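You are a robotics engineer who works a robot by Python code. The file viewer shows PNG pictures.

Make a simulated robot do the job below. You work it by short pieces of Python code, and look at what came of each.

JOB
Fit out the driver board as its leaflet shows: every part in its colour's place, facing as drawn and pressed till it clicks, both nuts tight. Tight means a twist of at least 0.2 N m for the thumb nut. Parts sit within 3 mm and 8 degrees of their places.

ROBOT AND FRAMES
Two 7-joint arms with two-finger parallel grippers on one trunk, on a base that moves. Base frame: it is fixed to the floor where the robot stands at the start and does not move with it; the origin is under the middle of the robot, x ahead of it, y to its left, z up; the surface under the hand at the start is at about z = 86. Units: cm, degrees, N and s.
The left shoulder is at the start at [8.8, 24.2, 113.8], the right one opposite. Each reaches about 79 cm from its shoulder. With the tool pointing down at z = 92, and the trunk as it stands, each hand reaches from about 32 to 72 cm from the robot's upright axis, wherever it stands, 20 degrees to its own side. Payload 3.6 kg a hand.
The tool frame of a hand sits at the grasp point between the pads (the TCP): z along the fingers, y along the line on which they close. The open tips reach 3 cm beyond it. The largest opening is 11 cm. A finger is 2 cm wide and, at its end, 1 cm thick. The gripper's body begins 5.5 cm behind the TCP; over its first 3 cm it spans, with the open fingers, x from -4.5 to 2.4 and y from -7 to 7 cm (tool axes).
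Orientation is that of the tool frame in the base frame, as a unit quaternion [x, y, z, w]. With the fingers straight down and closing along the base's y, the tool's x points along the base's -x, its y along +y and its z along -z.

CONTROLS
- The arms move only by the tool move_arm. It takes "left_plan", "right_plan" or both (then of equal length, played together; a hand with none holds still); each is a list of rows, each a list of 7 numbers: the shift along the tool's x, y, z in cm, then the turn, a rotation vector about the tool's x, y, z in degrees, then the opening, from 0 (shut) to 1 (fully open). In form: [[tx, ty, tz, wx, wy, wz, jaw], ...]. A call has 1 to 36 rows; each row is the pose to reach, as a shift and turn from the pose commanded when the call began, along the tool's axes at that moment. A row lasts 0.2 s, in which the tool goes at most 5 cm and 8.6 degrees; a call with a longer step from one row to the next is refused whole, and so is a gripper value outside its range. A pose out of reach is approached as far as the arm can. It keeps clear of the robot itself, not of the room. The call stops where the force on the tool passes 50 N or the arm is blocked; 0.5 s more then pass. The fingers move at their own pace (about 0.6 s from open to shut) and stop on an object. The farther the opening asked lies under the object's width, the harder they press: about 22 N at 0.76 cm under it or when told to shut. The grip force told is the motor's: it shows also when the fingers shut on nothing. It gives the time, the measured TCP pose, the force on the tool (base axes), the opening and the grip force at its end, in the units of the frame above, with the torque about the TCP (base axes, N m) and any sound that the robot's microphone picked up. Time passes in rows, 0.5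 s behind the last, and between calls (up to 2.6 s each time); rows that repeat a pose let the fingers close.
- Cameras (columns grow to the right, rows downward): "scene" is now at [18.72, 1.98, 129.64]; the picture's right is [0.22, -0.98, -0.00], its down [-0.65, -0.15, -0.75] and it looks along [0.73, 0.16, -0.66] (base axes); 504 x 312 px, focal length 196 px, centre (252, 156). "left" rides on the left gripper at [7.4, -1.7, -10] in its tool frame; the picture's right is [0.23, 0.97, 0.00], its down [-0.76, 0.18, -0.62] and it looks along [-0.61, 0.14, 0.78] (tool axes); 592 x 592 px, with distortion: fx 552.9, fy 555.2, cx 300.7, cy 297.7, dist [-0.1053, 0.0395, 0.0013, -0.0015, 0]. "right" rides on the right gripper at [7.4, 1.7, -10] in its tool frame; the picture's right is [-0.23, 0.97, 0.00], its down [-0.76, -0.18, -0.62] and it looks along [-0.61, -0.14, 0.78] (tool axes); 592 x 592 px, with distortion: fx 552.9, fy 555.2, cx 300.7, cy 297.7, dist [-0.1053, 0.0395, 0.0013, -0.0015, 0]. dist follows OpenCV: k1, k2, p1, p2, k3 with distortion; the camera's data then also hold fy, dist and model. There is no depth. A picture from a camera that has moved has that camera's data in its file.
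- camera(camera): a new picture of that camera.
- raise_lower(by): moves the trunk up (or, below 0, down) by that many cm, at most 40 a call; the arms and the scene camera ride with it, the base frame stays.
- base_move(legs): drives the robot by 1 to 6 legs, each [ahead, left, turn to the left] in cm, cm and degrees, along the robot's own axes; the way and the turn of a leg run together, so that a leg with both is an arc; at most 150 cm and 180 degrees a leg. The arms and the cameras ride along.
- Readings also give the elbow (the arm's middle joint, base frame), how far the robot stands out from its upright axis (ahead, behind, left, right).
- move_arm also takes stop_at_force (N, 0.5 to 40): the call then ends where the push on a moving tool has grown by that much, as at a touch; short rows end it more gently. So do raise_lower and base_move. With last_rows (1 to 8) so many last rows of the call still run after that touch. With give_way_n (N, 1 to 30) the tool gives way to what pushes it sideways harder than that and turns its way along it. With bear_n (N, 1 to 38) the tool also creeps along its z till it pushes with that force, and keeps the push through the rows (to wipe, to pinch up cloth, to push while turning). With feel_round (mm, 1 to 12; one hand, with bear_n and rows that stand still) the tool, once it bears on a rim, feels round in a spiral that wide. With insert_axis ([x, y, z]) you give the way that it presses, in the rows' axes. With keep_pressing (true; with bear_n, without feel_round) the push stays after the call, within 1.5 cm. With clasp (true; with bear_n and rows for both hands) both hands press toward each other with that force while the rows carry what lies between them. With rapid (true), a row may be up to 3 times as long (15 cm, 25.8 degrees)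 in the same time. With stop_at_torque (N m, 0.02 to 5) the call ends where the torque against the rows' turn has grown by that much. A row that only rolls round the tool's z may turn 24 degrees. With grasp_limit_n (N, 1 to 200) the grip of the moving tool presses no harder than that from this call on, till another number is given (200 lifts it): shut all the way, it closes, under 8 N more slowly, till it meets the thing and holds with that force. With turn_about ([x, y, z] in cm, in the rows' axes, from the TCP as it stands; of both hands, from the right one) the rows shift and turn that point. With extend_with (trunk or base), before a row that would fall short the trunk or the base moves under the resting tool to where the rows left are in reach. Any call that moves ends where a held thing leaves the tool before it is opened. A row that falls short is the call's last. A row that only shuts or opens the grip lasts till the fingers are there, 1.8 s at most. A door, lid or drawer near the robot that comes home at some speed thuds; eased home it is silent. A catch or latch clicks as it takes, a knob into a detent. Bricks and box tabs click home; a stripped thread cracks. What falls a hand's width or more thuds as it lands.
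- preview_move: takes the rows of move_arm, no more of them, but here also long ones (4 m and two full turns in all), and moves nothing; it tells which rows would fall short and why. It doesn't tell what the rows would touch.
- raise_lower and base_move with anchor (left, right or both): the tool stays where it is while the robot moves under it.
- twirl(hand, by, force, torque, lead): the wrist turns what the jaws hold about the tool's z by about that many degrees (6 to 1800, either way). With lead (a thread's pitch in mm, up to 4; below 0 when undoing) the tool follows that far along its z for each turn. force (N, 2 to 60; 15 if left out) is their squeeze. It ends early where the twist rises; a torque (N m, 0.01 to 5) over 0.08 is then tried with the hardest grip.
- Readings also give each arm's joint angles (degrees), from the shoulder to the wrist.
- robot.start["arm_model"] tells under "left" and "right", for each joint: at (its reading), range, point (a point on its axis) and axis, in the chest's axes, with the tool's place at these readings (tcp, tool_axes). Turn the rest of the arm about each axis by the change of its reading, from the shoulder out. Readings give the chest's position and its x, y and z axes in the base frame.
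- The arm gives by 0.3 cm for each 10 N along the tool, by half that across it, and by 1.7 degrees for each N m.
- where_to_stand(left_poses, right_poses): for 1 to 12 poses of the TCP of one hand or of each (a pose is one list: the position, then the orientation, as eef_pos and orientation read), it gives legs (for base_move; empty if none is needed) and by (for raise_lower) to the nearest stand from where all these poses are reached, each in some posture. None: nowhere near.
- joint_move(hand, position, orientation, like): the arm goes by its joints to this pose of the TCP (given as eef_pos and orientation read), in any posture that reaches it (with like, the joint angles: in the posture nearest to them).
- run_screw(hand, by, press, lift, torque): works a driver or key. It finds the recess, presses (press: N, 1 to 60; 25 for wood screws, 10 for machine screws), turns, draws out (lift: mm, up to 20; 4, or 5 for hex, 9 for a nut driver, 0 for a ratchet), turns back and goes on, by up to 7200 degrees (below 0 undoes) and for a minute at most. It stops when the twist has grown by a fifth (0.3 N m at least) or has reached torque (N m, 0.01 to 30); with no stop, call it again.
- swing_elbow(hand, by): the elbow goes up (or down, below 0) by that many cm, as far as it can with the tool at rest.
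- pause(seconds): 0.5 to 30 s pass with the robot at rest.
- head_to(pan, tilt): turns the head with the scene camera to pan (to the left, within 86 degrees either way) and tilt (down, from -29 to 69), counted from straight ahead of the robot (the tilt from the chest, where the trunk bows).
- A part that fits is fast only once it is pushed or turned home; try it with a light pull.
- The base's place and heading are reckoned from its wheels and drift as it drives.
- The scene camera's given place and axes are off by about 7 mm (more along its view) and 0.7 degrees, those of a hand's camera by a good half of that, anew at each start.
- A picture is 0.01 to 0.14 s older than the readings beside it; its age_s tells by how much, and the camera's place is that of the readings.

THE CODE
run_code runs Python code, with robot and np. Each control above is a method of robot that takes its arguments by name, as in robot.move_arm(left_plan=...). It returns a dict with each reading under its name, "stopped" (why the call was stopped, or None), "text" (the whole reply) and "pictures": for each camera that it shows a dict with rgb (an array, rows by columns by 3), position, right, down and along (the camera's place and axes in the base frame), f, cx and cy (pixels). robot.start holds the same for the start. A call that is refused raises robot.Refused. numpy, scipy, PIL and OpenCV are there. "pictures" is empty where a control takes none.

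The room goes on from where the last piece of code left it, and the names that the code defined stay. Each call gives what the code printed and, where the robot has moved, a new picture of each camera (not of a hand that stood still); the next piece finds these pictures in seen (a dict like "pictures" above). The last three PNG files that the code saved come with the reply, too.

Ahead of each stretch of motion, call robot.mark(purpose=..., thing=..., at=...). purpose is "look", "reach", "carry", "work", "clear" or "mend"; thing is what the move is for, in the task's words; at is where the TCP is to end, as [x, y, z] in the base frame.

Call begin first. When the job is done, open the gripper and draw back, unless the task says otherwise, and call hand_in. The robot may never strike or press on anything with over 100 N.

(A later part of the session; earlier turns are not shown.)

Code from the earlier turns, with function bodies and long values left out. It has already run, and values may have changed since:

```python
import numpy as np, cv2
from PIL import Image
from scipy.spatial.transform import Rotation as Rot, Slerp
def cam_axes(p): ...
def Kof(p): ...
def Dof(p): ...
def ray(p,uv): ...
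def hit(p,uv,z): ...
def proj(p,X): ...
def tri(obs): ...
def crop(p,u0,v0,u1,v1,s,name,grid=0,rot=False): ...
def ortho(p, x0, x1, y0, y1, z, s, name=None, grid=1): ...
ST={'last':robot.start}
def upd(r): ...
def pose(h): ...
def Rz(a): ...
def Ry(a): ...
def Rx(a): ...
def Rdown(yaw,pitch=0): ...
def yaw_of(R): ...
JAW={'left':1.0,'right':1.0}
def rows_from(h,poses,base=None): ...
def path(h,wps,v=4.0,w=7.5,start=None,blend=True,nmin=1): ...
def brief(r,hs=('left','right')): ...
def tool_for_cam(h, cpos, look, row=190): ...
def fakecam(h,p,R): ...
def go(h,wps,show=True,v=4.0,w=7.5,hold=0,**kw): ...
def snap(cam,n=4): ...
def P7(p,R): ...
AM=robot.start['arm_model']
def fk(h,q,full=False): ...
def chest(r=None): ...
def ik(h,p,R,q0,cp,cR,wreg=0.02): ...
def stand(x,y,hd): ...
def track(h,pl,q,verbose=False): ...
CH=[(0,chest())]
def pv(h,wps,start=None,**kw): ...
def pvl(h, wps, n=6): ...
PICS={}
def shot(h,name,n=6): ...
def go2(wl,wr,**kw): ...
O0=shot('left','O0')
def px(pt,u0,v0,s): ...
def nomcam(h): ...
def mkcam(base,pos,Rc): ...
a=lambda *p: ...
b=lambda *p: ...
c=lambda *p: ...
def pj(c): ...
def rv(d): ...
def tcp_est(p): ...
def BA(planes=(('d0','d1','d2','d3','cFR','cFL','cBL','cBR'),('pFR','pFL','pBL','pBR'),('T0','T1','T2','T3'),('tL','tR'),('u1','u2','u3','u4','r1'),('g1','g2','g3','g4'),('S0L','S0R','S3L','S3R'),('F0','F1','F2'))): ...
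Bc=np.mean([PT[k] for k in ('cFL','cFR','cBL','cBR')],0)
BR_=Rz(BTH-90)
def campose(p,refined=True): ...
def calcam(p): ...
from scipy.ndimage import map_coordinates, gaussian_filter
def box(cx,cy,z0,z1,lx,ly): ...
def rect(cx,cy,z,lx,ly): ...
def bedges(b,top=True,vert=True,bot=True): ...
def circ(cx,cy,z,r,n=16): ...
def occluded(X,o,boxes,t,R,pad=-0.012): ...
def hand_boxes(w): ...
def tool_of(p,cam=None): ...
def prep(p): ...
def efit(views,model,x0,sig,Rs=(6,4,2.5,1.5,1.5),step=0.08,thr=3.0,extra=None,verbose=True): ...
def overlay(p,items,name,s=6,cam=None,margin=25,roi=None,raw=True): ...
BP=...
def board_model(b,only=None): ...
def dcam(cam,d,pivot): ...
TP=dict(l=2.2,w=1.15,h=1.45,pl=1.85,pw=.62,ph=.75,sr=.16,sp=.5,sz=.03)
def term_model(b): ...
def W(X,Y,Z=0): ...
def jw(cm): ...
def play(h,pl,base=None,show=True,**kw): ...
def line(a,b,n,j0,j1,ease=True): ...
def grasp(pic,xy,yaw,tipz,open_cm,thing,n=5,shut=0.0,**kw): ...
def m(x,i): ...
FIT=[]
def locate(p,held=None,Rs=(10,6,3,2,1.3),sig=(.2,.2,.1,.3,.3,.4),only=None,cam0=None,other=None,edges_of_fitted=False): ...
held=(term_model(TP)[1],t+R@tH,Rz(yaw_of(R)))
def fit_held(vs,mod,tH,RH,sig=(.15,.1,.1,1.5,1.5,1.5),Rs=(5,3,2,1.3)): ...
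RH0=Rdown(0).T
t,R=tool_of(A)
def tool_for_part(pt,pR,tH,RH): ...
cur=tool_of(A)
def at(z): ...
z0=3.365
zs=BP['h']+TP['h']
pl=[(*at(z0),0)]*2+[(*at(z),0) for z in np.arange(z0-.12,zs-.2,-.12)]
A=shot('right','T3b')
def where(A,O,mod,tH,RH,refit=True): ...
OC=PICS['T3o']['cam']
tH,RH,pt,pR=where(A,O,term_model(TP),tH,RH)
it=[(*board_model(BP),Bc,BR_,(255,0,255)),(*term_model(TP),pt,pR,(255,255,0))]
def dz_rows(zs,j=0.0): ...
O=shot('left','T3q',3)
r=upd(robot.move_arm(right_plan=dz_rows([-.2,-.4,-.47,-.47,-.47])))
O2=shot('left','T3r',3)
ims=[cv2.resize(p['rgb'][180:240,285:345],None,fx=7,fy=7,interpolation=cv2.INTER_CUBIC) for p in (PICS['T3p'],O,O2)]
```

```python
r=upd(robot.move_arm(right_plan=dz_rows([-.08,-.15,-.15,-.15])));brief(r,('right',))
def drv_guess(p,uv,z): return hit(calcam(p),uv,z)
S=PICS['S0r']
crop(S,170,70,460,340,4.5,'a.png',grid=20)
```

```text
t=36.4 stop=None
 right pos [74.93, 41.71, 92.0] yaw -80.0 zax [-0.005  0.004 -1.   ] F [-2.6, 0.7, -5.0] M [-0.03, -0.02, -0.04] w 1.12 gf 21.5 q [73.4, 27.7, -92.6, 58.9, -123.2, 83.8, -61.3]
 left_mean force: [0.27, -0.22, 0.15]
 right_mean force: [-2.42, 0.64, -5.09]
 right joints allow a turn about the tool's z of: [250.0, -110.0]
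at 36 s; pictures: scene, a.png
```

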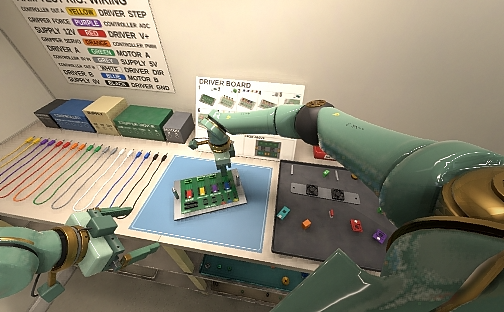

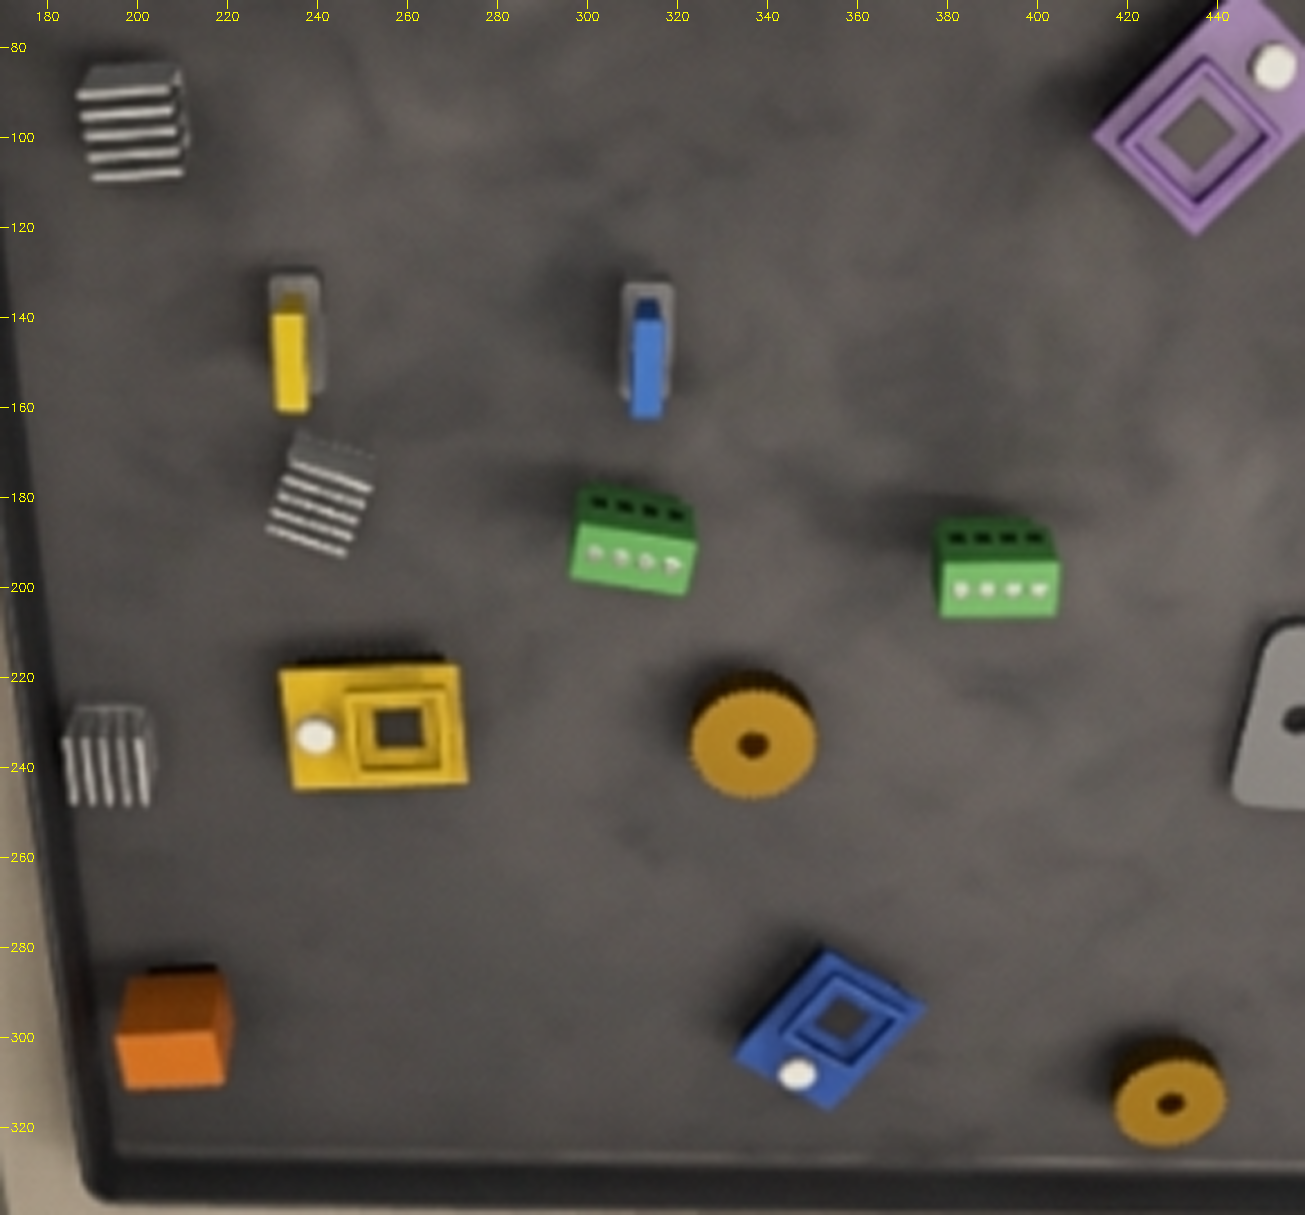

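```python
FIT.append(('T3',term_model(TP)[1],W(1.5*BP['tx'],BP['ty'],2.45),BR_))
Sc=calcam(PICS['S0r'])
def two(p,uv1,uv2,z):
    a,b=hit(p,[uv1,uv2],z);d=b-a;return (a+b)/2,np.degrees(np.arctan2(d[1],d[0]))
a=lambda *p:px(p,170,70,4.5)
G2=two(Sc,a(1040,590),a(961,590),88.98);G3=two(Sc,a(672,566),a(595,553),88.98);print(G2,G3)
ST['cmdR']=None
def base_est(h):
    p,R=pose(h)
    if h=='right' and ST.get('cmdR') is not None:
        w=Rot.from_matrix(R.T@ST['cmdR']).as_rotvec()
        if np.degrees(np.linalg.norm(w))<1.2: R=R@Rot.from_rotvec(w*.6).as_matrix()
    return p,R
def play(h,pl,base=None,show=True,**kw):
    r=upd(robot.move_arm(**{h+'_plan':rows_from(h,pl,base)},**kw));JAW[h]=pl[-1][2]
    if h=='right': ST['cmdR']=pl[-1][1]
    if show: brief(r,(h,))
    return r
def brief(r,hs=('left','right')):
    s='t=%.1f stop=%s'%(r['t'],r['stopped'] and r['stopped'][:110])
    for h in hs:
        R=Rot.from_quat(r[h+'_orientation']).as_matrix()
        s+='\n %s pos %s yaw %.1f tilt %s F %s M %s w %.2f gf %.1f q %s'%(h,r[h+'_eef_pos'],yaw_of(R),np.degrees(R[:2,2]).round(1),r.get(h+'_mean force',r[h+'_ft_force']),r[h+'_moment'],r[h+'_width'],r[h+'_finger_force'],[int(q) for q in r[h+'_joint angles']])
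    for k in r:
        if k not in robot.start and not any(w in k for w in ('mean force','joints allow','stopped in row')): s+='\n %s: %s'%(k,r[k])
    print(s)
def travel(wps,hold=1,h='right',v=4.0,w=7.5,**kw):
    b=base_est(h);pl=path(h,wps,start=b,v=v,w=w);pl+=pl[-1:]*hold
    while pl:
        part,pl=pl[:36],pl[36:]
        t=robot.preview_move(**{h+'_plan':rows_from(h,part,b)})['text']
        if not t.startswith('every'): raise RuntimeError(t)
        r=play(h,part,b,show=not pl,**kw);b=part[-1][:2]
    return r
def release(open_cm,up,thing):
    p,R=base_est('right');robot.mark(purpose='clear',thing=thing,at=[float(v) for v in p+[0,0,up]])
    j=jw(open_cm);n=max(int(np.ceil(up/2.2)),2)
    pl=[(p,R,j)]+line((p,R),(p+[0,0,up],R),n+1,j,j)
    return play('right',pl,(p,R),show=False)
ST['cmdR']=Rdown(-80)
release(2.6,4.5,'green terminal block')
hv=G2[0]+[0,0,5.6+9]
robot.mark(purpose='reach',thing='green terminal block',at=[float(v) for v in hv-[0,0,9]])
travel([([72,30,101],Rdown(-84),jw(3)),([64,5,103],Rdown(-93),jw(3.6)),(hv,Rdown(G2[1]),jw(4))],hold=0)
r=upd(robot.raise_lower(by=-9,anchor='left'));brief(r);CH.append((8,chest()));cp,cR=chest();print(cp+cR@np.array(AM['right']['point'][1]))
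A=shot('right','G2a');O=shot('left','O1')
```

```text
(array([56.02753236, -9.9315467 , 88.98      ]), np.float64(-102.80788026556195)) (array([ 53.80243629, -16.6745529 ,  88.98      ]), np.float64(-113.81549974144983))
t=42.2 stop=None
 right pos [56.17, -9.98, 103.5] yaw -102.8 tilt [-0.2  0.1] F [-0.2, -0.5, 1.1] M [-0.03, 0.03, 0.0] w 4.02 gf 0.0 q [77, 125, -100, 114, -112, 76, -80]
t=44.1 stop=None
 left pos [48.56, 60.63, 102.56] yaw -47.0 tilt [ 30.2 -22.9] F [0.5, 0.3, -0.1] M [0.0, 0.01, -0.01] w 11.01 gf 0.0 q [75, 46, -76, 127, 86, -66, 18]
 right pos [56.08, -9.96, 94.44] yaw -102.7 tilt [-0.4  0.1] F [1.3, -0.1, -0.6] M [0.01, 0.03, 0.0] w 4.02 gf 0.1 q [36, 127, -85, 116, -82, 41, -77]
[ 32.371613  16.698818 122.048542]
at 44 s; pictures: scene, right
```

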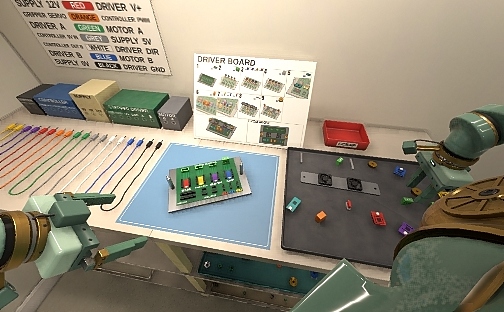

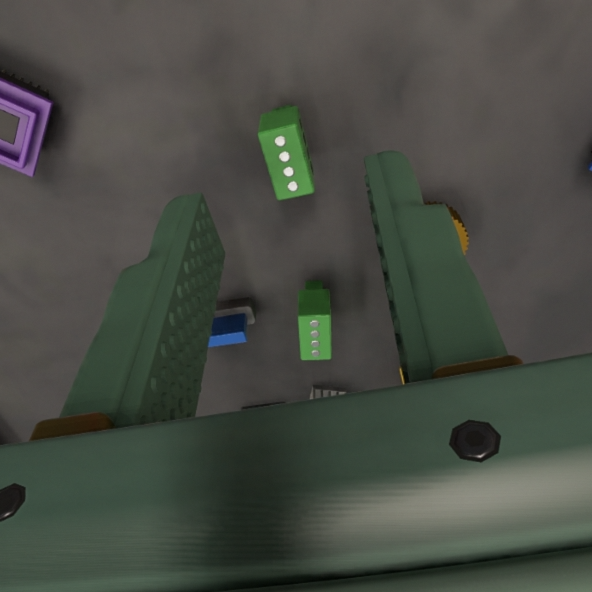

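```python
def fit_tray(p,mod,t0,yaw,sig=(.4,.4,.03,4),Rs=(12,8,5,3,2,1.3),name='a.png',margin=25,vs=None):
    E,B=mod
    def m(x,i): return E,B,x[:3],Rz(x[3]),None
    x,sd=efit(vs or [p],m,np.r_[t0,yaw],sig,Rs=Rs);print('  tray pose',x.round(2),'sd',sd.round(2))
    if name: overlay(p,[(E,B,x[:3],Rz(x[3]),(255,0,255))],name,s=4,margin=margin)
    return x
x=fit_tray(A,term_model(TP),np.r_[G2[0][:2],88.95],G2[1],sig=(.4,.4,.1,4))
G2p=x
x3=fit_tray(A,term_model(TP),np.r_[G3[0][:2],88.95],G3[1],name=None)
locate(O,Rs=(6,4,2,1.3),sig=(.2,.2,.2,.3,.3,.3),cam0=OC);OC=O['cam']
def check(O,mod,X,Y,Z,name=None,R=None):
    E,B=mod;R=BR_ if R is None else R
    def m(x,i): return E,B,W(X,Y,x[0]),R,None
    x,sd=efit([O],m,[Z],[.2],Rs=(4,2.5,1.5),extra=lambda i:[(board_model(BP)[1],Bc,BR_)]+[f[1:] for f in FIT if np.linalg.norm(f[2]-W(X,Y,Z))>.4]);print('  seat z',x.round(3),sd.round(3))
    if name: overlay(O,[(E,B,W(X,Y,x[0]),R,(255,0,255))],name,s=7,margin=14)
check(O,term_model(TP),1.5*BP['tx'],BP['ty'],2.45,'b.png')
```

```text
fit: n [(211, 221)] med [0.28]
  tray pose [  55.91   -9.9    89.11 -102.73] sd [0.01 0.02 0.04 0.25]
fit: n [(204, 211)] med [0.55]
  tray pose [  53.66  -16.72   88.99 -113.92] sd [0.01 0.02 0.03 0.29]
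fit: n [(1868, 2063)] med [0.27]
  cam shift [-0.02  0.04  0.05  0.05  0.    0.04] sd [0.02 0.02 0.01 0.04 0.04 0.05]
fit: n [(187, 211)] med [0.27]
  seat z [2.45] [0.008]
at 44 s; pictures: a.png, b.png
```

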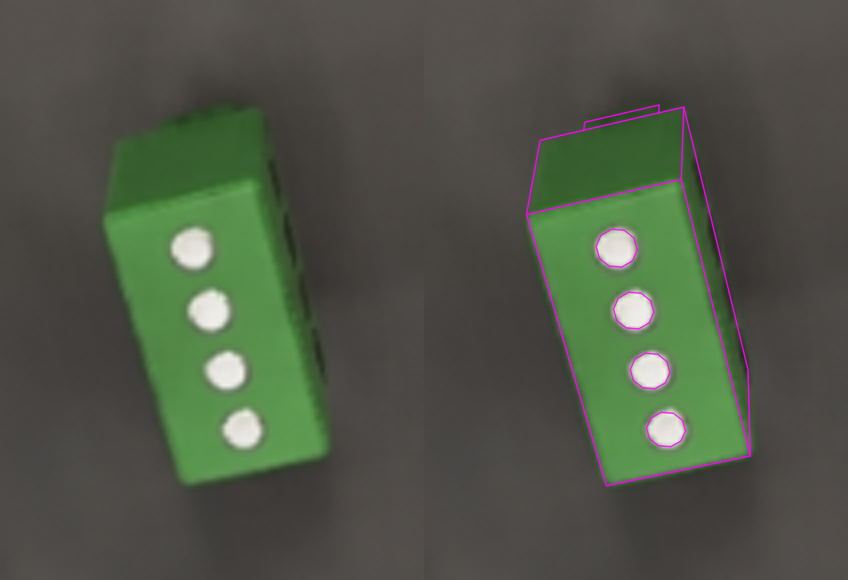

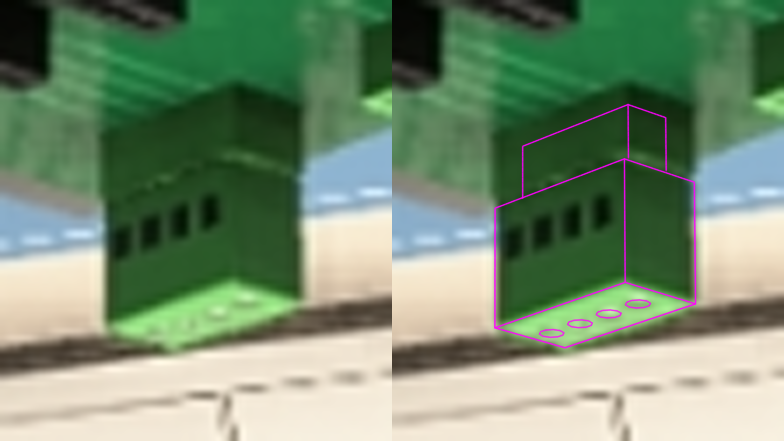

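```python
def carry(X,Y,ztop,tH,RH,thing,via=None,yawB=None,lift=3.5,zc=99.0):
    """ztop: height of the part's origin over the PCB at the hover"""
    p,R=base_est('right');y0=yaw_of(R);hov,Rh=tool_for_part(W(X,Y,ztop),BR_,tH,RH);y1=yaw_of(Rh)
    if yawB is not None: y1+=360*round((yawB-y1)/360)
    y0+=360*round((ST.get('yaw',y0)-y0)/360)
    via=via if via is not None else [[66,8],[72,30]]
    pts=[p+[0,0,lift]]+[np.array([a,b,zc]) for a,b in via]+[np.r_[hov[:2],max(hov[2]+3,zc-2.5)]]
    d=np.cumsum([0]+[np.linalg.norm(b-a) for a,b in zip(pts[:-1],pts[1:])]);d=d/d[-1]
    wp=[(q,Rdown(y0+(y1-y0)*s),0) for q,s in zip(pts,d)]+[(hov,Rdown(y1),0)]
    robot.mark(purpose='carry',thing=thing,at=[float(v) for v in hov])
    r=travel(wp);ST['yaw']=y1;return r
def look(mod,tH,RH,tag,roi=None,sig=(.15,.1,.1,1.5,1.5,1.5),pics=True):
    global A,O,OC
    A=shot('right',tag+'a');O=shot('left',tag+'o')
    t,R=tool_of(A);locate(A,(mod[1],t+R@tH,R@RH),Rs=(10,6,3,2,1.3))
    t,R=tool_of(A);locate(O,(mod[1],t+R@tH,R@RH),cam0=OC,Rs=(3,1.5),sig=(.05,)*3+(.1,)*3,other=(hand_boxes(A['w']),t,R));OC=O['cam']
    tH,RH=fit_held([A,O],mod,tH,RH,sig=sig)
    pt,pR=t+R@tH,R@RH;pb=BR_.T@(pt-Bc)
    print('part in board',pb.round(3),Rot.from_matrix(BR_.T@pR).as_rotvec(degrees=True).round(2),'tool',t.round(2))
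    if pics:
        it=[(*board_model(BP),Bc,BR_,(255,0,255)),(*mod,pt,pR,(255,255,0))]
        ims=[]
        for p,hw in ((A,100),(O,45)):
            u,v=proj(calcam(p),pt-[0,0,.8]).round().astype(int);u=int(np.clip(u,hw,592-hw));v=int(np.clip(v,hw,592-hw))
            ims.append(cv2.resize(overlay(p,it,None,s=260/hw,roi=(u-hw,v-hw,u+hw,v+hw),raw=False),(520,520)))
        Image.fromarray(np.concatenate(ims,1)).save('fit.png')
    return tH,RH,pb
def insert(X,Y,pb,zseat,zrim,tH,RH,thing,force=9,over=.6,step=.13):
    """zrim: origin height at which the plug meets the socket's mouth"""
    cur=tool_of(A)
    def at(z): return tool_for_part(W(X,Y,z),BR_,tH,RH)
    z0=pb[2];z1=min(z0,zrim+.22)
    zs=[z0-(z0-z1)*.3,z0-(z0-z1)*.7,z1,z1-.06]+list(np.arange(z1-.06-step,zseat-over,-step))
    robot.mark(purpose='work',thing=thing,at=[float(v) for v in at(zseat)[0]])
    z00=ST['last']['right_eef_pos'][2]
    r=play('right',[(*at(z),0) for z in zs],cur,stop_at_force=force)
    zn=z0+r['right_eef_pos'][2]-z00;print('  origin height now %.2f (seat %.2f, rim %.2f)'%(zn,zseat,zrim))
    return ('snap' in str(r.get('heard')) or 'click' in str(r.get('heard'))),zn
def pull(thing,d=None):
    f=ST['last']['right_ft_force'][2];d=d or max(f,0)*.035+.2
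    z0=ST['last']['right_eef_pos'][2]
    r=upd(robot.move_arm(right_plan=dz_rows([-d*.6,-d,-d,-d])));print('  pull',r['right_mean force'],'rose %.2f'%(r['right_eef_pos'][2]-z0),r.get('heard'))
    return r['right_mean force'][2]<-1.2
TM=term_model(TP);ST['yaw']=-102
r=grasp(A,G2p[:2],G2p[3],87.87,2.6,'green terminal block')
tH=np.array([0,0,1.53]);RH=RH0
carry(.5*BP['tx'],BP['ty'],3.15+.8,tH,RH,'green terminal block')
tH,RH,pb=look(TM,tH,RH,'T2')
```

```text
t=46.3 stop=None
 right pos [55.93, -9.84, 90.44] yaw -102.7 tilt [0.3 0.1] F [0.31, 0.28, -0.04] M [-0.02, 0.02, 0.01] w 1.11 gf 22.1 q [35, 121, -89, 114, -85, 34, -71]
t=51.7 stop=None
 right pos [74.09, 45.88, 93.6] yaw -79.3 tilt [0.3 0. ] F [0.3, -0.1, -1.0] M [0.0, 0.04, 0.0] w 1.11 gf 22.7 q [85, 29, -87, 73, -130, 100, -58]
fit: n [(756, 830)] med [0.22]
  cam shift [ 0.02 -0.05 -0.16 -0.16 -0.15  0.14] sd [0.   0.   0.01 0.07 0.09 0.03]
fit: n [(1988, 2063)] med [0.29]
  cam shift [-0.   -0.04 -0.01 -0.01  0.   -0.  ] sd [0.02 0.01 0.01 0.03 0.03 0.04]
fit: n [(70, 118), (107, 122)] med [0.41, 0.29]
  in tool [-0.03  0.02  1.4  -0.88  0.45 -0.45] sd [0.01 0.01 0.01 0.35 0.52 0.49]
part in board [2.186 5.276 4.191] [1.32 0.24 0.52] tool [74.14 45.93 93.49]
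at 52 s; pictures: scene, right, fit.png
```

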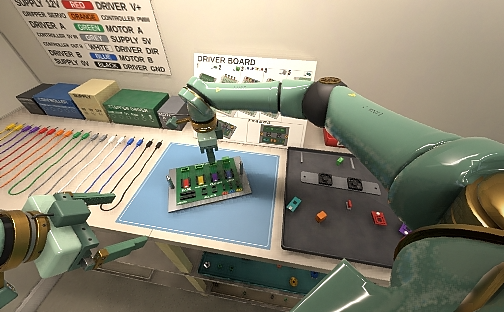

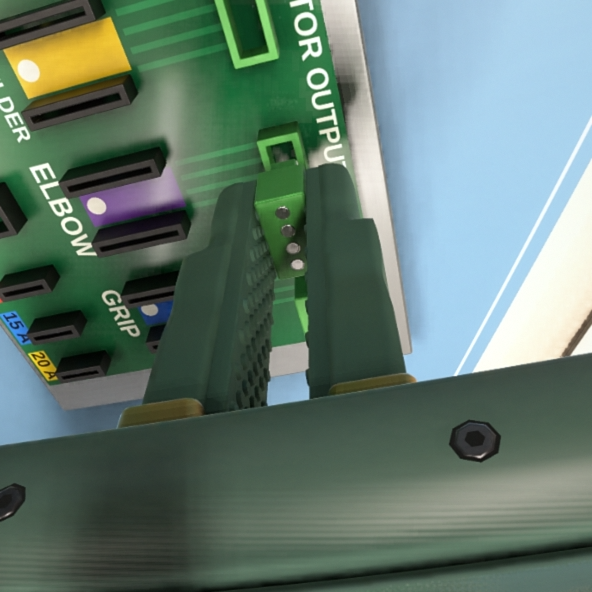

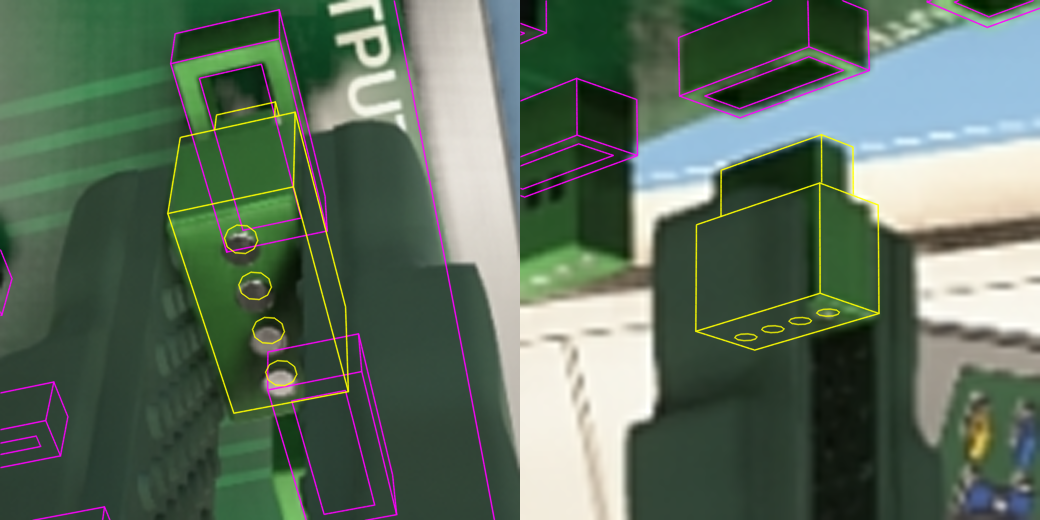

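```python
def score(p,E,B,t,R,extra=(),step=.08):
    o,Rc=campose(p);E=np.array(E);L=np.linalg.norm(E[:,1]-E[:,0],axis=1);ii=[];ss=[]
    for j,l in enumerate(L):
        n=int(min(max(l/step-1,1),40));ii+=[j]*n;ss+=list((np.arange(n)+1)/(n+1))
    ii=np.array(ii);ss=np.array(ss)[:,None];D=(E[ii,1]-E[ii,0]);X=(E[ii,0]+D*ss)@R.T+t
    uv=pj((X-o)@Rc);tg=pj((X+.01*D@R.T-o)@Rc)-uv;tg/=np.linalg.norm(tg,axis=1,keepdims=True)+1e-12;nr=np.c_[-tg[:,1],tg[:,0]]
    ok=~occluded(X,o,B,t,R)&~occluded(X,o,hand_boxes(p['w']),*tool_of(p),pad=.06)
    for bb,tt,RR in extra: ok&=~occluded(X,o,bb,tt,RR,pad=.04)
    return X[ok],nr[ok]
def gscore(p,X,nr):
    o,Rc=campose(p);uv=pj((X-o)@Rc);fl=prep(p)
    f=lambda q:np.stack([map_coordinates(fl[...,c],[q[:,1],q[:,0]],order=1,mode='nearest') for c in range(3)],-1)
    return np.sqrt(np.linalg.norm(f(uv+nr*.9)-f(uv-nr*.9),axis=1)).sum()
def fit_held(vs,mod,tH,RH,sig=(.15,.1,.1,.4,.8,.4),Rs=(2.5,1.8,1.3),rng=(.35,.08,.25)):
    t,R=tool_of(vs[0]);E,B=mod
    hb=hand_boxes(vs[0]['w']);bb=board_model(BP)[1]
    ex=lambda i:([] if i==0 else [(hb,t,R),(bb,Bc,BR_)]+[f[1:] for f in FIT])
    S=[score(p,E,B,t+R@tH,R@RH,ex(i)) for i,p in enumerate(vs)];best=[]
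    for dx in np.arange(-rng[0],rng[0]+.01,.035):
        for dy in np.arange(-rng[1],rng[1]+.01,.04):
            for dz in np.arange(-rng[2],rng[2]+.01,.05):
                d=np.array([dx,dy,dz]);best.append((sum(gscore(p,s[0]+R@d,s[1]) for p,s in zip(vs,S)),dx,dy,dz))
    best.sort(reverse=True);t0=tH+np.array(best[0][1:])
    def m(x,i): return E,B,t+R@x[:3],R@rv(x[3:])@RH,None
    x,sd=efit(vs,m,np.r_[t0,0,0,0],sig,Rs=Rs,extra=ex)
    print('  grid',np.round(best[0][1:],2),'in tool',x.round(2),'sd',sd.round(2));return x[:3],rv(x[3:])@RH
Bc=Bc+[0,0,.1];OC=(OC[0]+[0,0,.1],OC[1]);FIT=[(n,b,t+[0,0,.1],R) for n,b,t,R in FIT]
def look(mod,tH,RH,tag,sig=(.15,.1,.1,.4,.8,.4),pics=True,new=True,rng=(.35,.08,.25)):
    global A,O,OC
    if new: A=shot('right',tag+'a');O=shot('left',tag+'o')
    A.pop('cam',None)
    t,R=tool_of(A);locate(A,(mod[1],t+R@tH,R@RH),Rs=(10,6,3,2,1.3))
    t,R=tool_of(A);locate(O,(mod[1],t+R@tH,R@RH),cam0=OC,Rs=(3,1.5),sig=(.05,)*3+(.1,)*3,other=(hand_boxes(A['w']),t,R));OC=O['cam']
    tH,RH=fit_held([A,O],mod,tH,RH,sig=sig,rng=rng)
    pt,pR=t+R@tH,R@RH;pb=BR_.T@(pt-Bc)
    print('part in board',pb.round(3),Rot.from_matrix(BR_.T@pR).as_rotvec(degrees=True).round(2),'tool',t.round(2))
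    if pics:
        it=[(*board_model(BP),Bc,BR_,(255,0,255)),(*mod,pt,pR,(255,255,0))]
        ims=[]
        for p,hw in ((A,100),(O,45)):
            u,v=proj(calcam(p),pt-[0,0,.6]).round().astype(int);u=int(np.clip(u,hw,592-hw));v=int(np.clip(v,hw,592-hw))
            ims.append(cv2.resize(overlay(p,it,None,s=260/hw,roi=(u-hw,v-hw,u+hw,v+hw),raw=False),(520,520)))
        Image.fromarray(np.concatenate(ims,1)).save('fit.png')
    return tH,RH,pb
tH,RH,pb=look(TM,np.array([0,0,1.5]),RH0,'T2',new=False)
```

```text
fit: n [(760, 828)] med [0.22]
  cam shift [ 0.02 -0.05 -0.06 -0.17 -0.1   0.12] sd [0.   0.   0.01 0.07 0.09 0.03]
fit: n [(1987, 2063)] med [0.29]
  cam shift [ 0.01 -0.01 -0.   -0.01 -0.   -0.01] sd [0.02 0.01 0.01 0.03 0.03 0.04]
fit: n [(70, 83), (82, 83)] med [0.31, 0.13]
  grid [-0.07  0.   -0.15] in tool [-0.09 -0.01  1.37 -0.01  0.1  -0.12] sd [0.01 0.01 0.01 0.29 0.25 0.33]
part in board [2.245 5.243 4.221] [ 0.42 -0.1   0.17] tool [74.15 45.92 93.58]
at 52 s; pictures: fit.png
```

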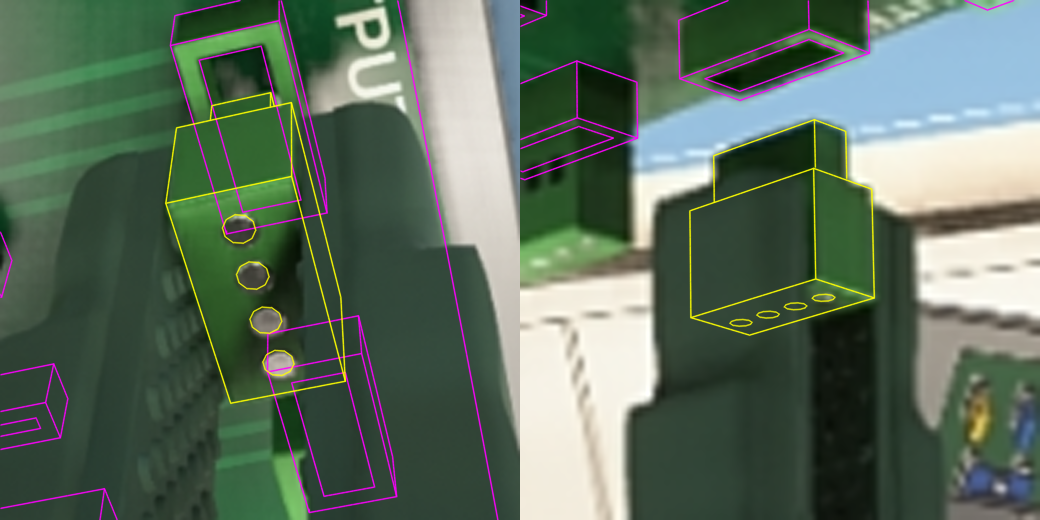

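```python
def to_tray(xy,yaw,ztcp,open_cm,thing,via=None,zc=99.0):
    p,R=base_est('right');y0=yaw_of(R);y0+=360*round((ST['yaw']-y0)/360)
    via=via if via is not None else [[72,30],[66,8]]
    hv=np.array([xy[0],xy[1],ztcp]);pts=[np.array([a,b,zc]) for a,b in via]+[hv+[0,0,min(2.5,max(zc-ztcp,0))]]
    d=np.cumsum([np.linalg.norm(b-a) for a,b in zip([p]+pts[:-1],pts)]);d=d/d[-1];j0=JAW['right']
    wp=[(q,Rdown(y0+(yaw-y0)*s),j0+(jw(open_cm)-j0)*s) for q,s in zip(pts,d)]+[(hv,Rdown(yaw),jw(open_cm))]
    robot.mark(purpose='reach',thing=thing,at=[float(v) for v in hv])
    r=travel(wp);ST['yaw']=yaw;return r
N='green terminal block'
ok,z=insert(.5*BP['tx'],BP['ty'],pb,2.45,3.15,tH,RH,N)
if ok and pull(N):
    FIT.append(('T2',TM[1],W(.5*BP['tx'],BP['ty'],2.45),BR_))
    release(2.6,5,N)
    to_tray(x3[:2],x3[3],94.3,4,N)
    A=shot('right','G3a');Gp=fit_tray(A,TM,np.r_[x3[:2],89.05],x3[3],sig=(.4,.4,.06,4))
    O=shot('left','O');O['cam']=OC;check(O,TM,.5*BP['tx'],BP['ty'],2.45)
```

```text
t=55.1 stop=stopped in row 15 (right hand): the force on the tool changed by as much as was asked; the commanded pose now 
 right pos [74.06, 45.79, 91.89] yaw -79.3 tilt [0. 0.] F [2.3, 3.0, 0.9] M [-0.14, -0.08, -0.05] w 1.11 gf 22.1 q [83, 29, -87, 72, -130, 99, -58]
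 heard: snap
  origin height now 2.51 (seat 2.45, rim 3.15)
  pull [-0.2, 1.65, -4.99] rose 0.00 None
t=62.6 stop=None
 right pos [53.64, -16.78, 94.0] yaw -114.1 tilt [-0.3  0.2] F [-0.1, -1.3, -0.2] M [0.02, 0.0, -0.01] w 4.01 gf 0.0 q [85, 134, -104, 106, -110, 78, -87]
fit: n [(210, 221)] med [0.29]
  tray pose [  53.74  -16.6    89.06 -113.69] sd [0.01 0.01 0.04 0.25]
fit: n [(199, 211)] med [0.3]
  seat z [2.45] [0.007]
at 63 s; pictures: scene, right, a.png
```

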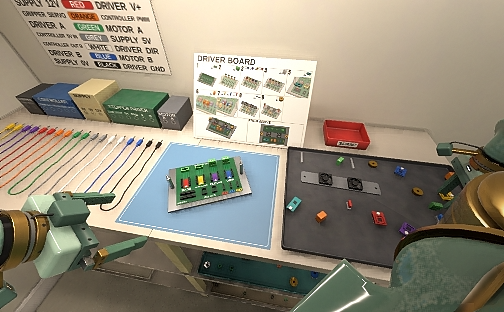

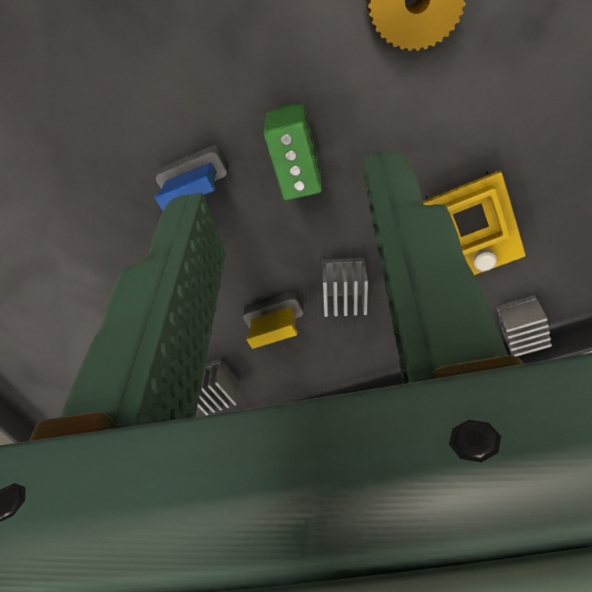

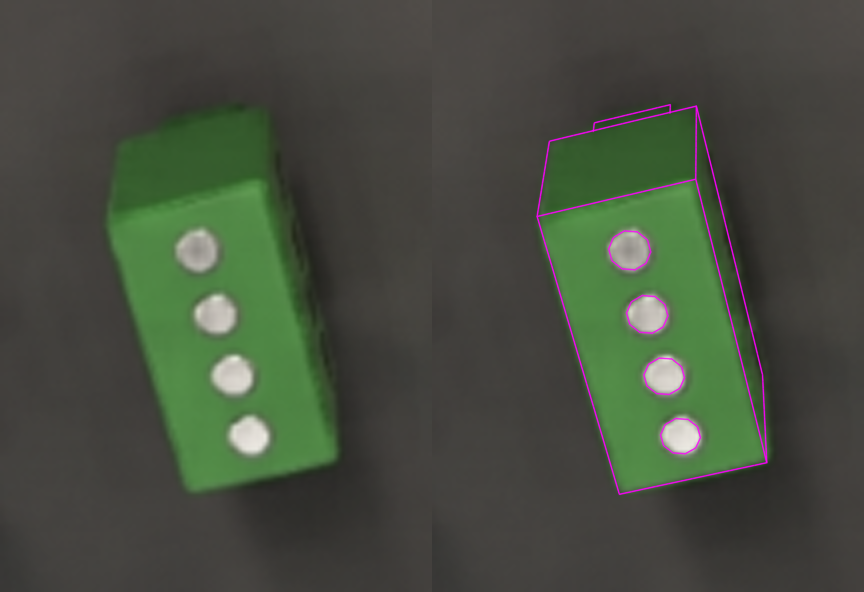

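```python
r=grasp(A,Gp[:2],Gp[3],87.93,2.2,N)
tH=np.array([0,0,1.48]);RH=RH0
carry(-.5*BP['tx'],BP['ty'],3.15+.8,tH,RH,N,via=[[65,4],[72,30]])
tH,RH,pb=look(TM,tH,RH,'T1')
```

```text
t=64.6 stop=None
 right pos [53.59, -16.55, 90.66] yaw -113.7 tilt [0.2 0.1] F [0.04, 0.07, -0.03] M [0.0, -0.02, 0.01] w 1.11 gf 22.1 q [89, 132, -112, 104, -112, 73, -85]
t=70.1 stop=None
 right pos [73.02, 49.98, 93.58] yaw -79.5 tilt [-0.1  0.2] F [-0.2, -0.5, 0.1] M [0.0, -0.02, 0.0] w 1.11 gf 21.9 q [85, 22, -88, 66, -129, 100, -57]
fit: n [(765, 835)] med [0.19]
  cam shift [ 0.04  0.14 -0.1  -0.22 -0.23  0.16] sd [0.   0.   0.01 0.07 0.09 0.03]
fit: n [(1938, 2013)] med [0.3]
  cam shift [ 0.01  0.   -0.03 -0.06  0.02 -0.06] sd [0.02 0.01 0.01 0.03 0.03 0.04]
fit: n [(86, 89), (89, 95)] med [0.37, 0.2]
  grid [-0.07  0.    0.1 ] in tool [-0.08 -0.01  1.6   0.31 -0.39 -0.04] sd [0.01 0.01 0.01 0.25 0.26 0.31]
part in board [-2.143  4.916  3.829] [-0.28 -0.46  0.  ] tool [73.03 50.16 93.43]
at 70 s; pictures: scene, right, fit.png
```

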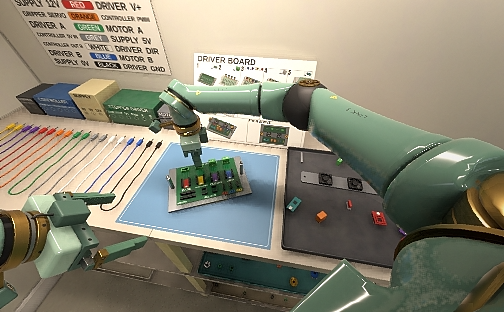

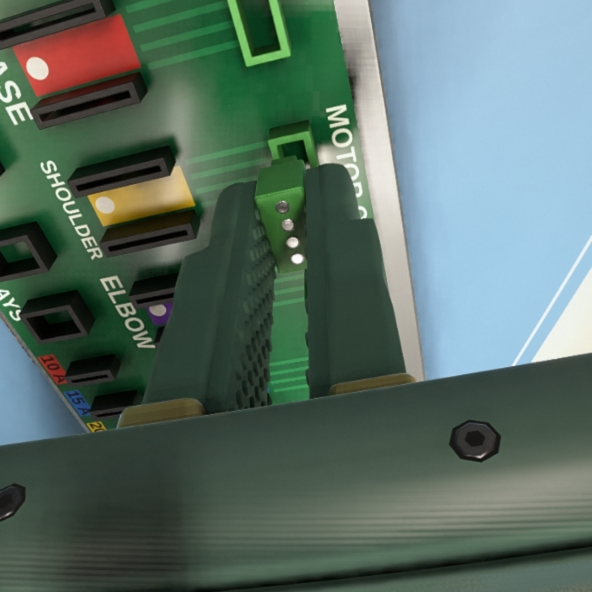

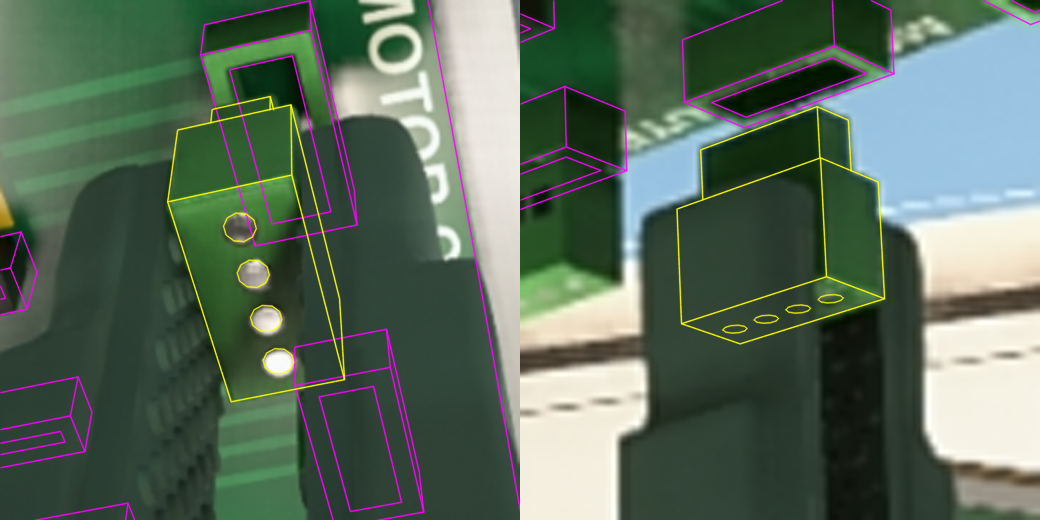

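```python
g=hit(Sc,(538,314),89.0);g1=fit_tray(PICS['S0r'],TM,g,-56,sig=(.4,.4,.02,8),Rs=(4,3,2,1.3),name=None)
ok,z=insert(-.5*BP['tx'],BP['ty'],pb,2.45,3.15,tH,RH,N,force=12)
if ok and pull(N):
    FIT.append(('T1',TM[1],W(-.5*BP['tx'],BP['ty'],2.45),BR_))
    release(2.6,5,N)
    to_tray(g1[:2],g1[3],94.3,4,N,via=[[73,30]])
    A=shot('right','G1a');Gp=fit_tray(A,TM,np.r_[g1[:2],89.05],g1[3],sig=(.4,.4,.06,4))
    O=shot('left','O');O['cam']=OC;check(O,TM,-.5*BP['tx'],BP['ty'],2.45)
```

```text
fit: n [(244, 250)] med [0.26]
  tray pose [ 72.39   3.05  89.   -54.28] sd [0.02 0.01 0.02 0.94]
t=73.8 stop=stopped in row 15 (right hand): the force on the tool changed by as much as was asked; the commanded pose now 
 right pos [73.15, 50.13, 92.06] yaw -79.1 tilt [0.1 0.3] F [-1.4, -2.0, 1.4] M [-0.12, 0.02, -0.01] w 1.11 gf 22.0 q [84, 21, -88, 65, -129, 98, -57]
 heard: snap
  origin height now 2.31 (seat 2.45, rim 3.15)
  pull [-1.06, -0.75, -3.75] rose 0.00 None
t=80.6 stop=None
 right pos [72.41, 3.1, 94.05] yaw -54.3 tilt [-0.1 -0.2] F [0.0, 0.1, 0.3] M [0.01, 0.02, -0.01] w 4.01 gf 0.0 q [85, 94, -95, 99, -117, 87, -116]
fit: n [(212, 225)] med [0.31]
  tray pose [ 72.46   3.15  89.08 -54.3 ] sd [0.01 0.02 0.04 0.21]
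fit: n [(209, 211)] med [0.49]
  seat z [2.414] [0.008]
at 81 s; pictures: scene, right, a.png
```

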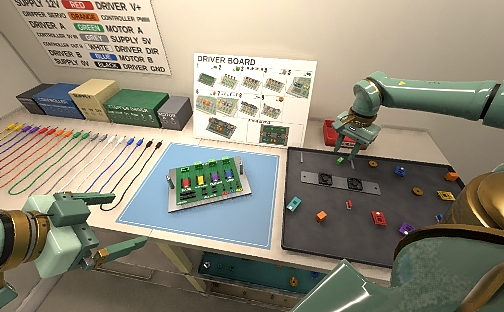

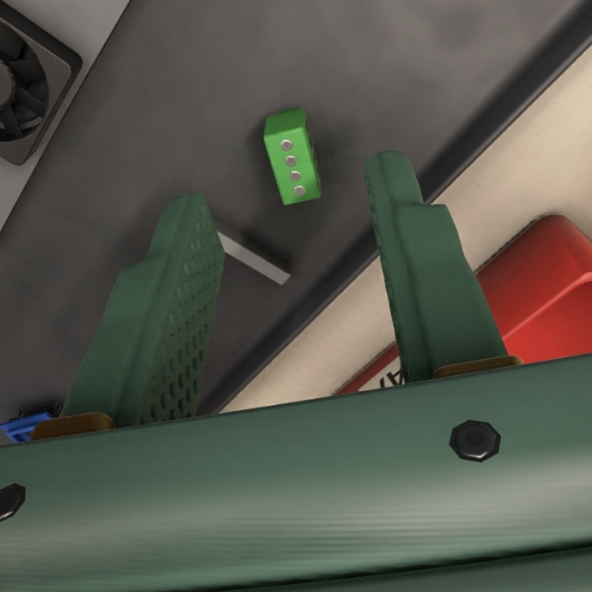

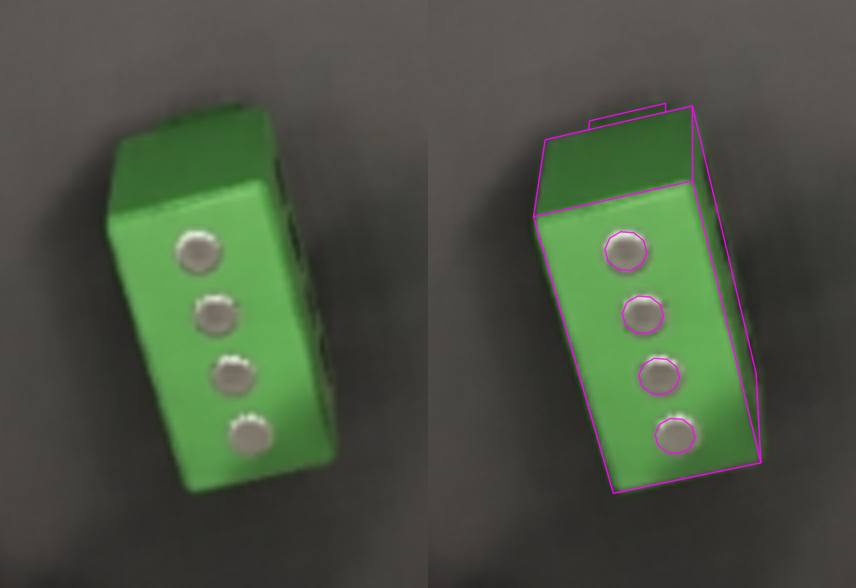

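```python
r=grasp(A,Gp[:2],Gp[3],87.9,2.6,N)
tH=np.array([0,0,1.5]);RH=RH0
carry(-1.5*BP['tx'],BP['ty'],3.15+.8,tH,RH,N,via=[[74,32]])
tH,RH,pb=look(TM,tH,RH,'T0')
```

```text
t=82.6 stop=None
 right pos [72.49, 3.28, 90.69] yaw -54.4 tilt [-0.2  0.4] F [-0.02, -0.09, -0.03] M [0.0, 0.0, 0.0] w 1.08 gf 22.0 q [82, 92, -98, 97, -114, 79, -113]
t=86.4 stop=None
 right pos [72.28, 54.68, 93.48] yaw -79.4 tilt [0.1 0.2] F [0.4, -0.4, 0.0] M [0.01, -0.02, 0.0] w 1.08 gf 22.3 q [86, 13, -89, 55, -128, 99, -58]
fit: n [(596, 634)] med [0.18]
  cam shift [-0.01  0.02 -0.02 -0.45 -0.16  0.1 ] sd [0.01 0.01 0.02 0.06 0.13 0.04]
fit: n [(1886, 1963)] med [0.3]
  cam shift [ 0.01 -0.02  0.    0.01  0.   -0.  ] sd [0.02 0.01 0.01 0.03 0.04 0.04]
fit: n [(78, 79), (27, 27)] med [0.36, 0.06]
  grid [-0.17  0.    0.1 ] in tool [-0.15  0.01  1.59  0.01 -0.51  0.02] sd [0.01 0.01 0.01 0.26 0.29 0.32]
part in board [-6.692  5.067  3.886] [ 0.3  -0.85 -0.01] tool [72.29 54.74 93.47]
at 86 s; pictures: scene, right, fit.png
```

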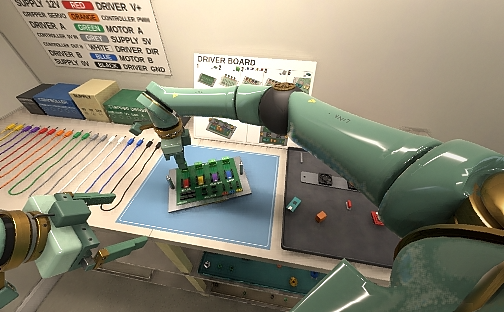

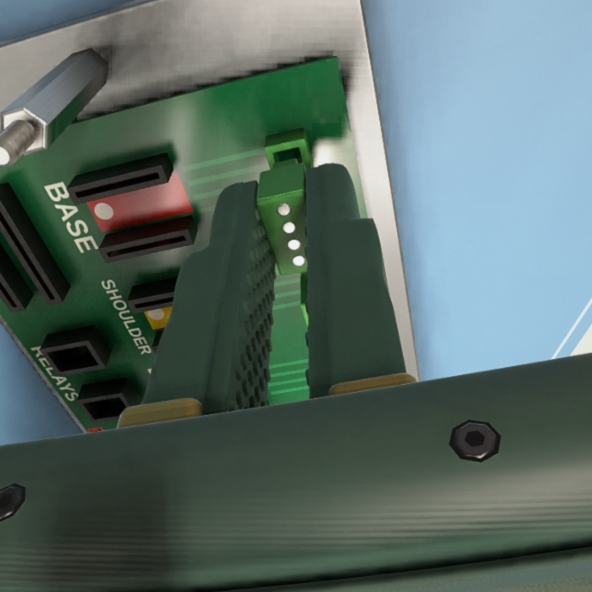

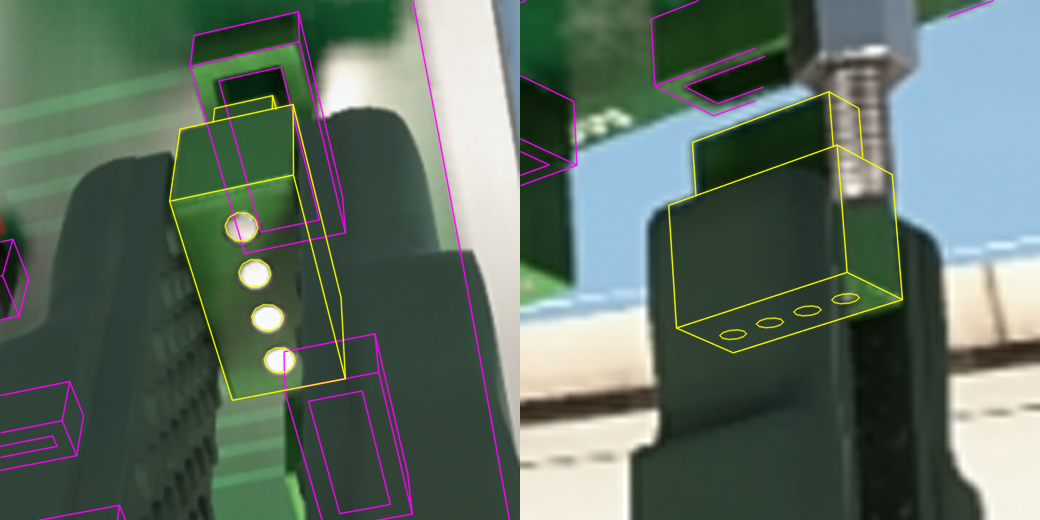

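```python
DPm=dict(l=3.6,w=2.8,t=.16,fy=.5,fo=1.9,fi=1.5,fh=.3,ch=.88,kr=.4,ky=-1.23,kh=.3,hl=3.0,hh=.25,hw=.25,pl=2.8,pw=.08,ph=.8)
def drv_model(b,pins=False):
    B=[box(0,0,-b['t'],0,b['w'],b['l'])];E=bedges(B[0])
    wl=(b['fo']-b['fi'])/2;c=(b['fo']+b['fi'])/4
    for s in (-1,1):
        B+=[box(s*c,b['fy'],0,b['fh'],wl,b['fo']),box(0,b['fy']+s*c,0,b['fh'],b['fo'],wl)]
        B+=[box(s*1.1,0,-b['t']-b['hh'],-b['t'],b['hw'],b['hl'])]
        if pins: E+=bedges(B[-1],top=False)
        B+=[box(s*1.1,0,-b['t']-b['hh']-b['ph'],-b['t']-b['hh'],b['pw'],b['pl'])]
        if pins: E+=bedges(B[-1],top=False)
    E+=bedges(box(0,b['fy'],0,b['fh'],b['fo'],b['fo']),vert=False)+rect(0,b['fy'],b['fh'],b['fi'],b['fi'])+rect(0,b['fy'],0.01,b['ch'],b['ch'])+circ(0,b['ky'],b['kh'],b['kr'],14)
    B.append(box(0,b['ky'],0,b['kh'],.62,.62))
    return E,B
ks=['l','w','t','fy','fo','fi','fh','ch','kr','ky','kh'];vs=[PICS['G4a'],PICS['S0r'],PICS['G4b']][:2]
def m(x,i):
    b=dict(DPm);b.update(zip(ks,x[4:]));return (*drv_model(b),x[:3],Rz(x[3]),None)
x,sd=efit(vs,m,np.r_[48.11,-4.78,87.86,-143.6,[DPm[k] for k in ks]],np.r_[.1,.1,.03,2,[.06]*len(ks)],Rs=(3,2,1.3,1.3))
DPm.update(zip(ks,x[4:].round(3).tolist()));print(x[:4].round(2),DPm)
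DM=drv_model(DPm);DRV={'purple':x[:4]}
overlay(vs[0],[(*drv_model(DPm,True),x[:3],Rz(x[3]),(255,255,0))],'a.png',margin=10)
for n,uv,yw in (('red',(511,125),80),('yellow',(252.5,231),-11),('blue',(354,298),47)):
    DRV[n]=fit_tray(PICS['S0r'],DM,hit(Sc,uv,87.86),yw,sig=(.3,.3,.01,6),Rs=(4,3,2,1.3),name=None)
overlay(PICS['S0r'],[(*DM,v[:3],Rz(v[3]),(255,0,255)) for v in DRV.values()],'b.png',raw=False,s=3.5)
```

```text
fit: n [(458, 500), (544, 558)] med [0.19, 0.21]
[  48.08   -4.79   87.91 -144.07] {'l': 3.614, 'w': 2.795, 't': 0.004, 'fy': 0.487, 'fo': 1.883, 'fi': 1.582, 'fh': 0.184, 'ch': 1.0, 'kr': 0.405, 'ky': -1.24, 'kh': 0.294, 'hl': 3.0, 'hh': 0.25, 'hw': 0.25, 'pl': 2.8, 'pw': 0.08, 'ph': 0.8}
fit: n [(301, 308)] med [0.15]
  tray pose [51.84  0.7  87.86 76.53] sd [0.01 0.01 0.01 0.34]
fit: n [(513, 514)] med [0.24]
  tray pose [ 56.9  -22.79  87.86 -11.05] sd [0.01 0.01 0.01 0.3 ]
fit: n [(500, 514)] med [0.21]
  tray pose [ 66.87 -15.11  87.86  43.29] sd [0.01 0.01 0.01 0.35]
at 86 s; pictures: a.png, b.png
```

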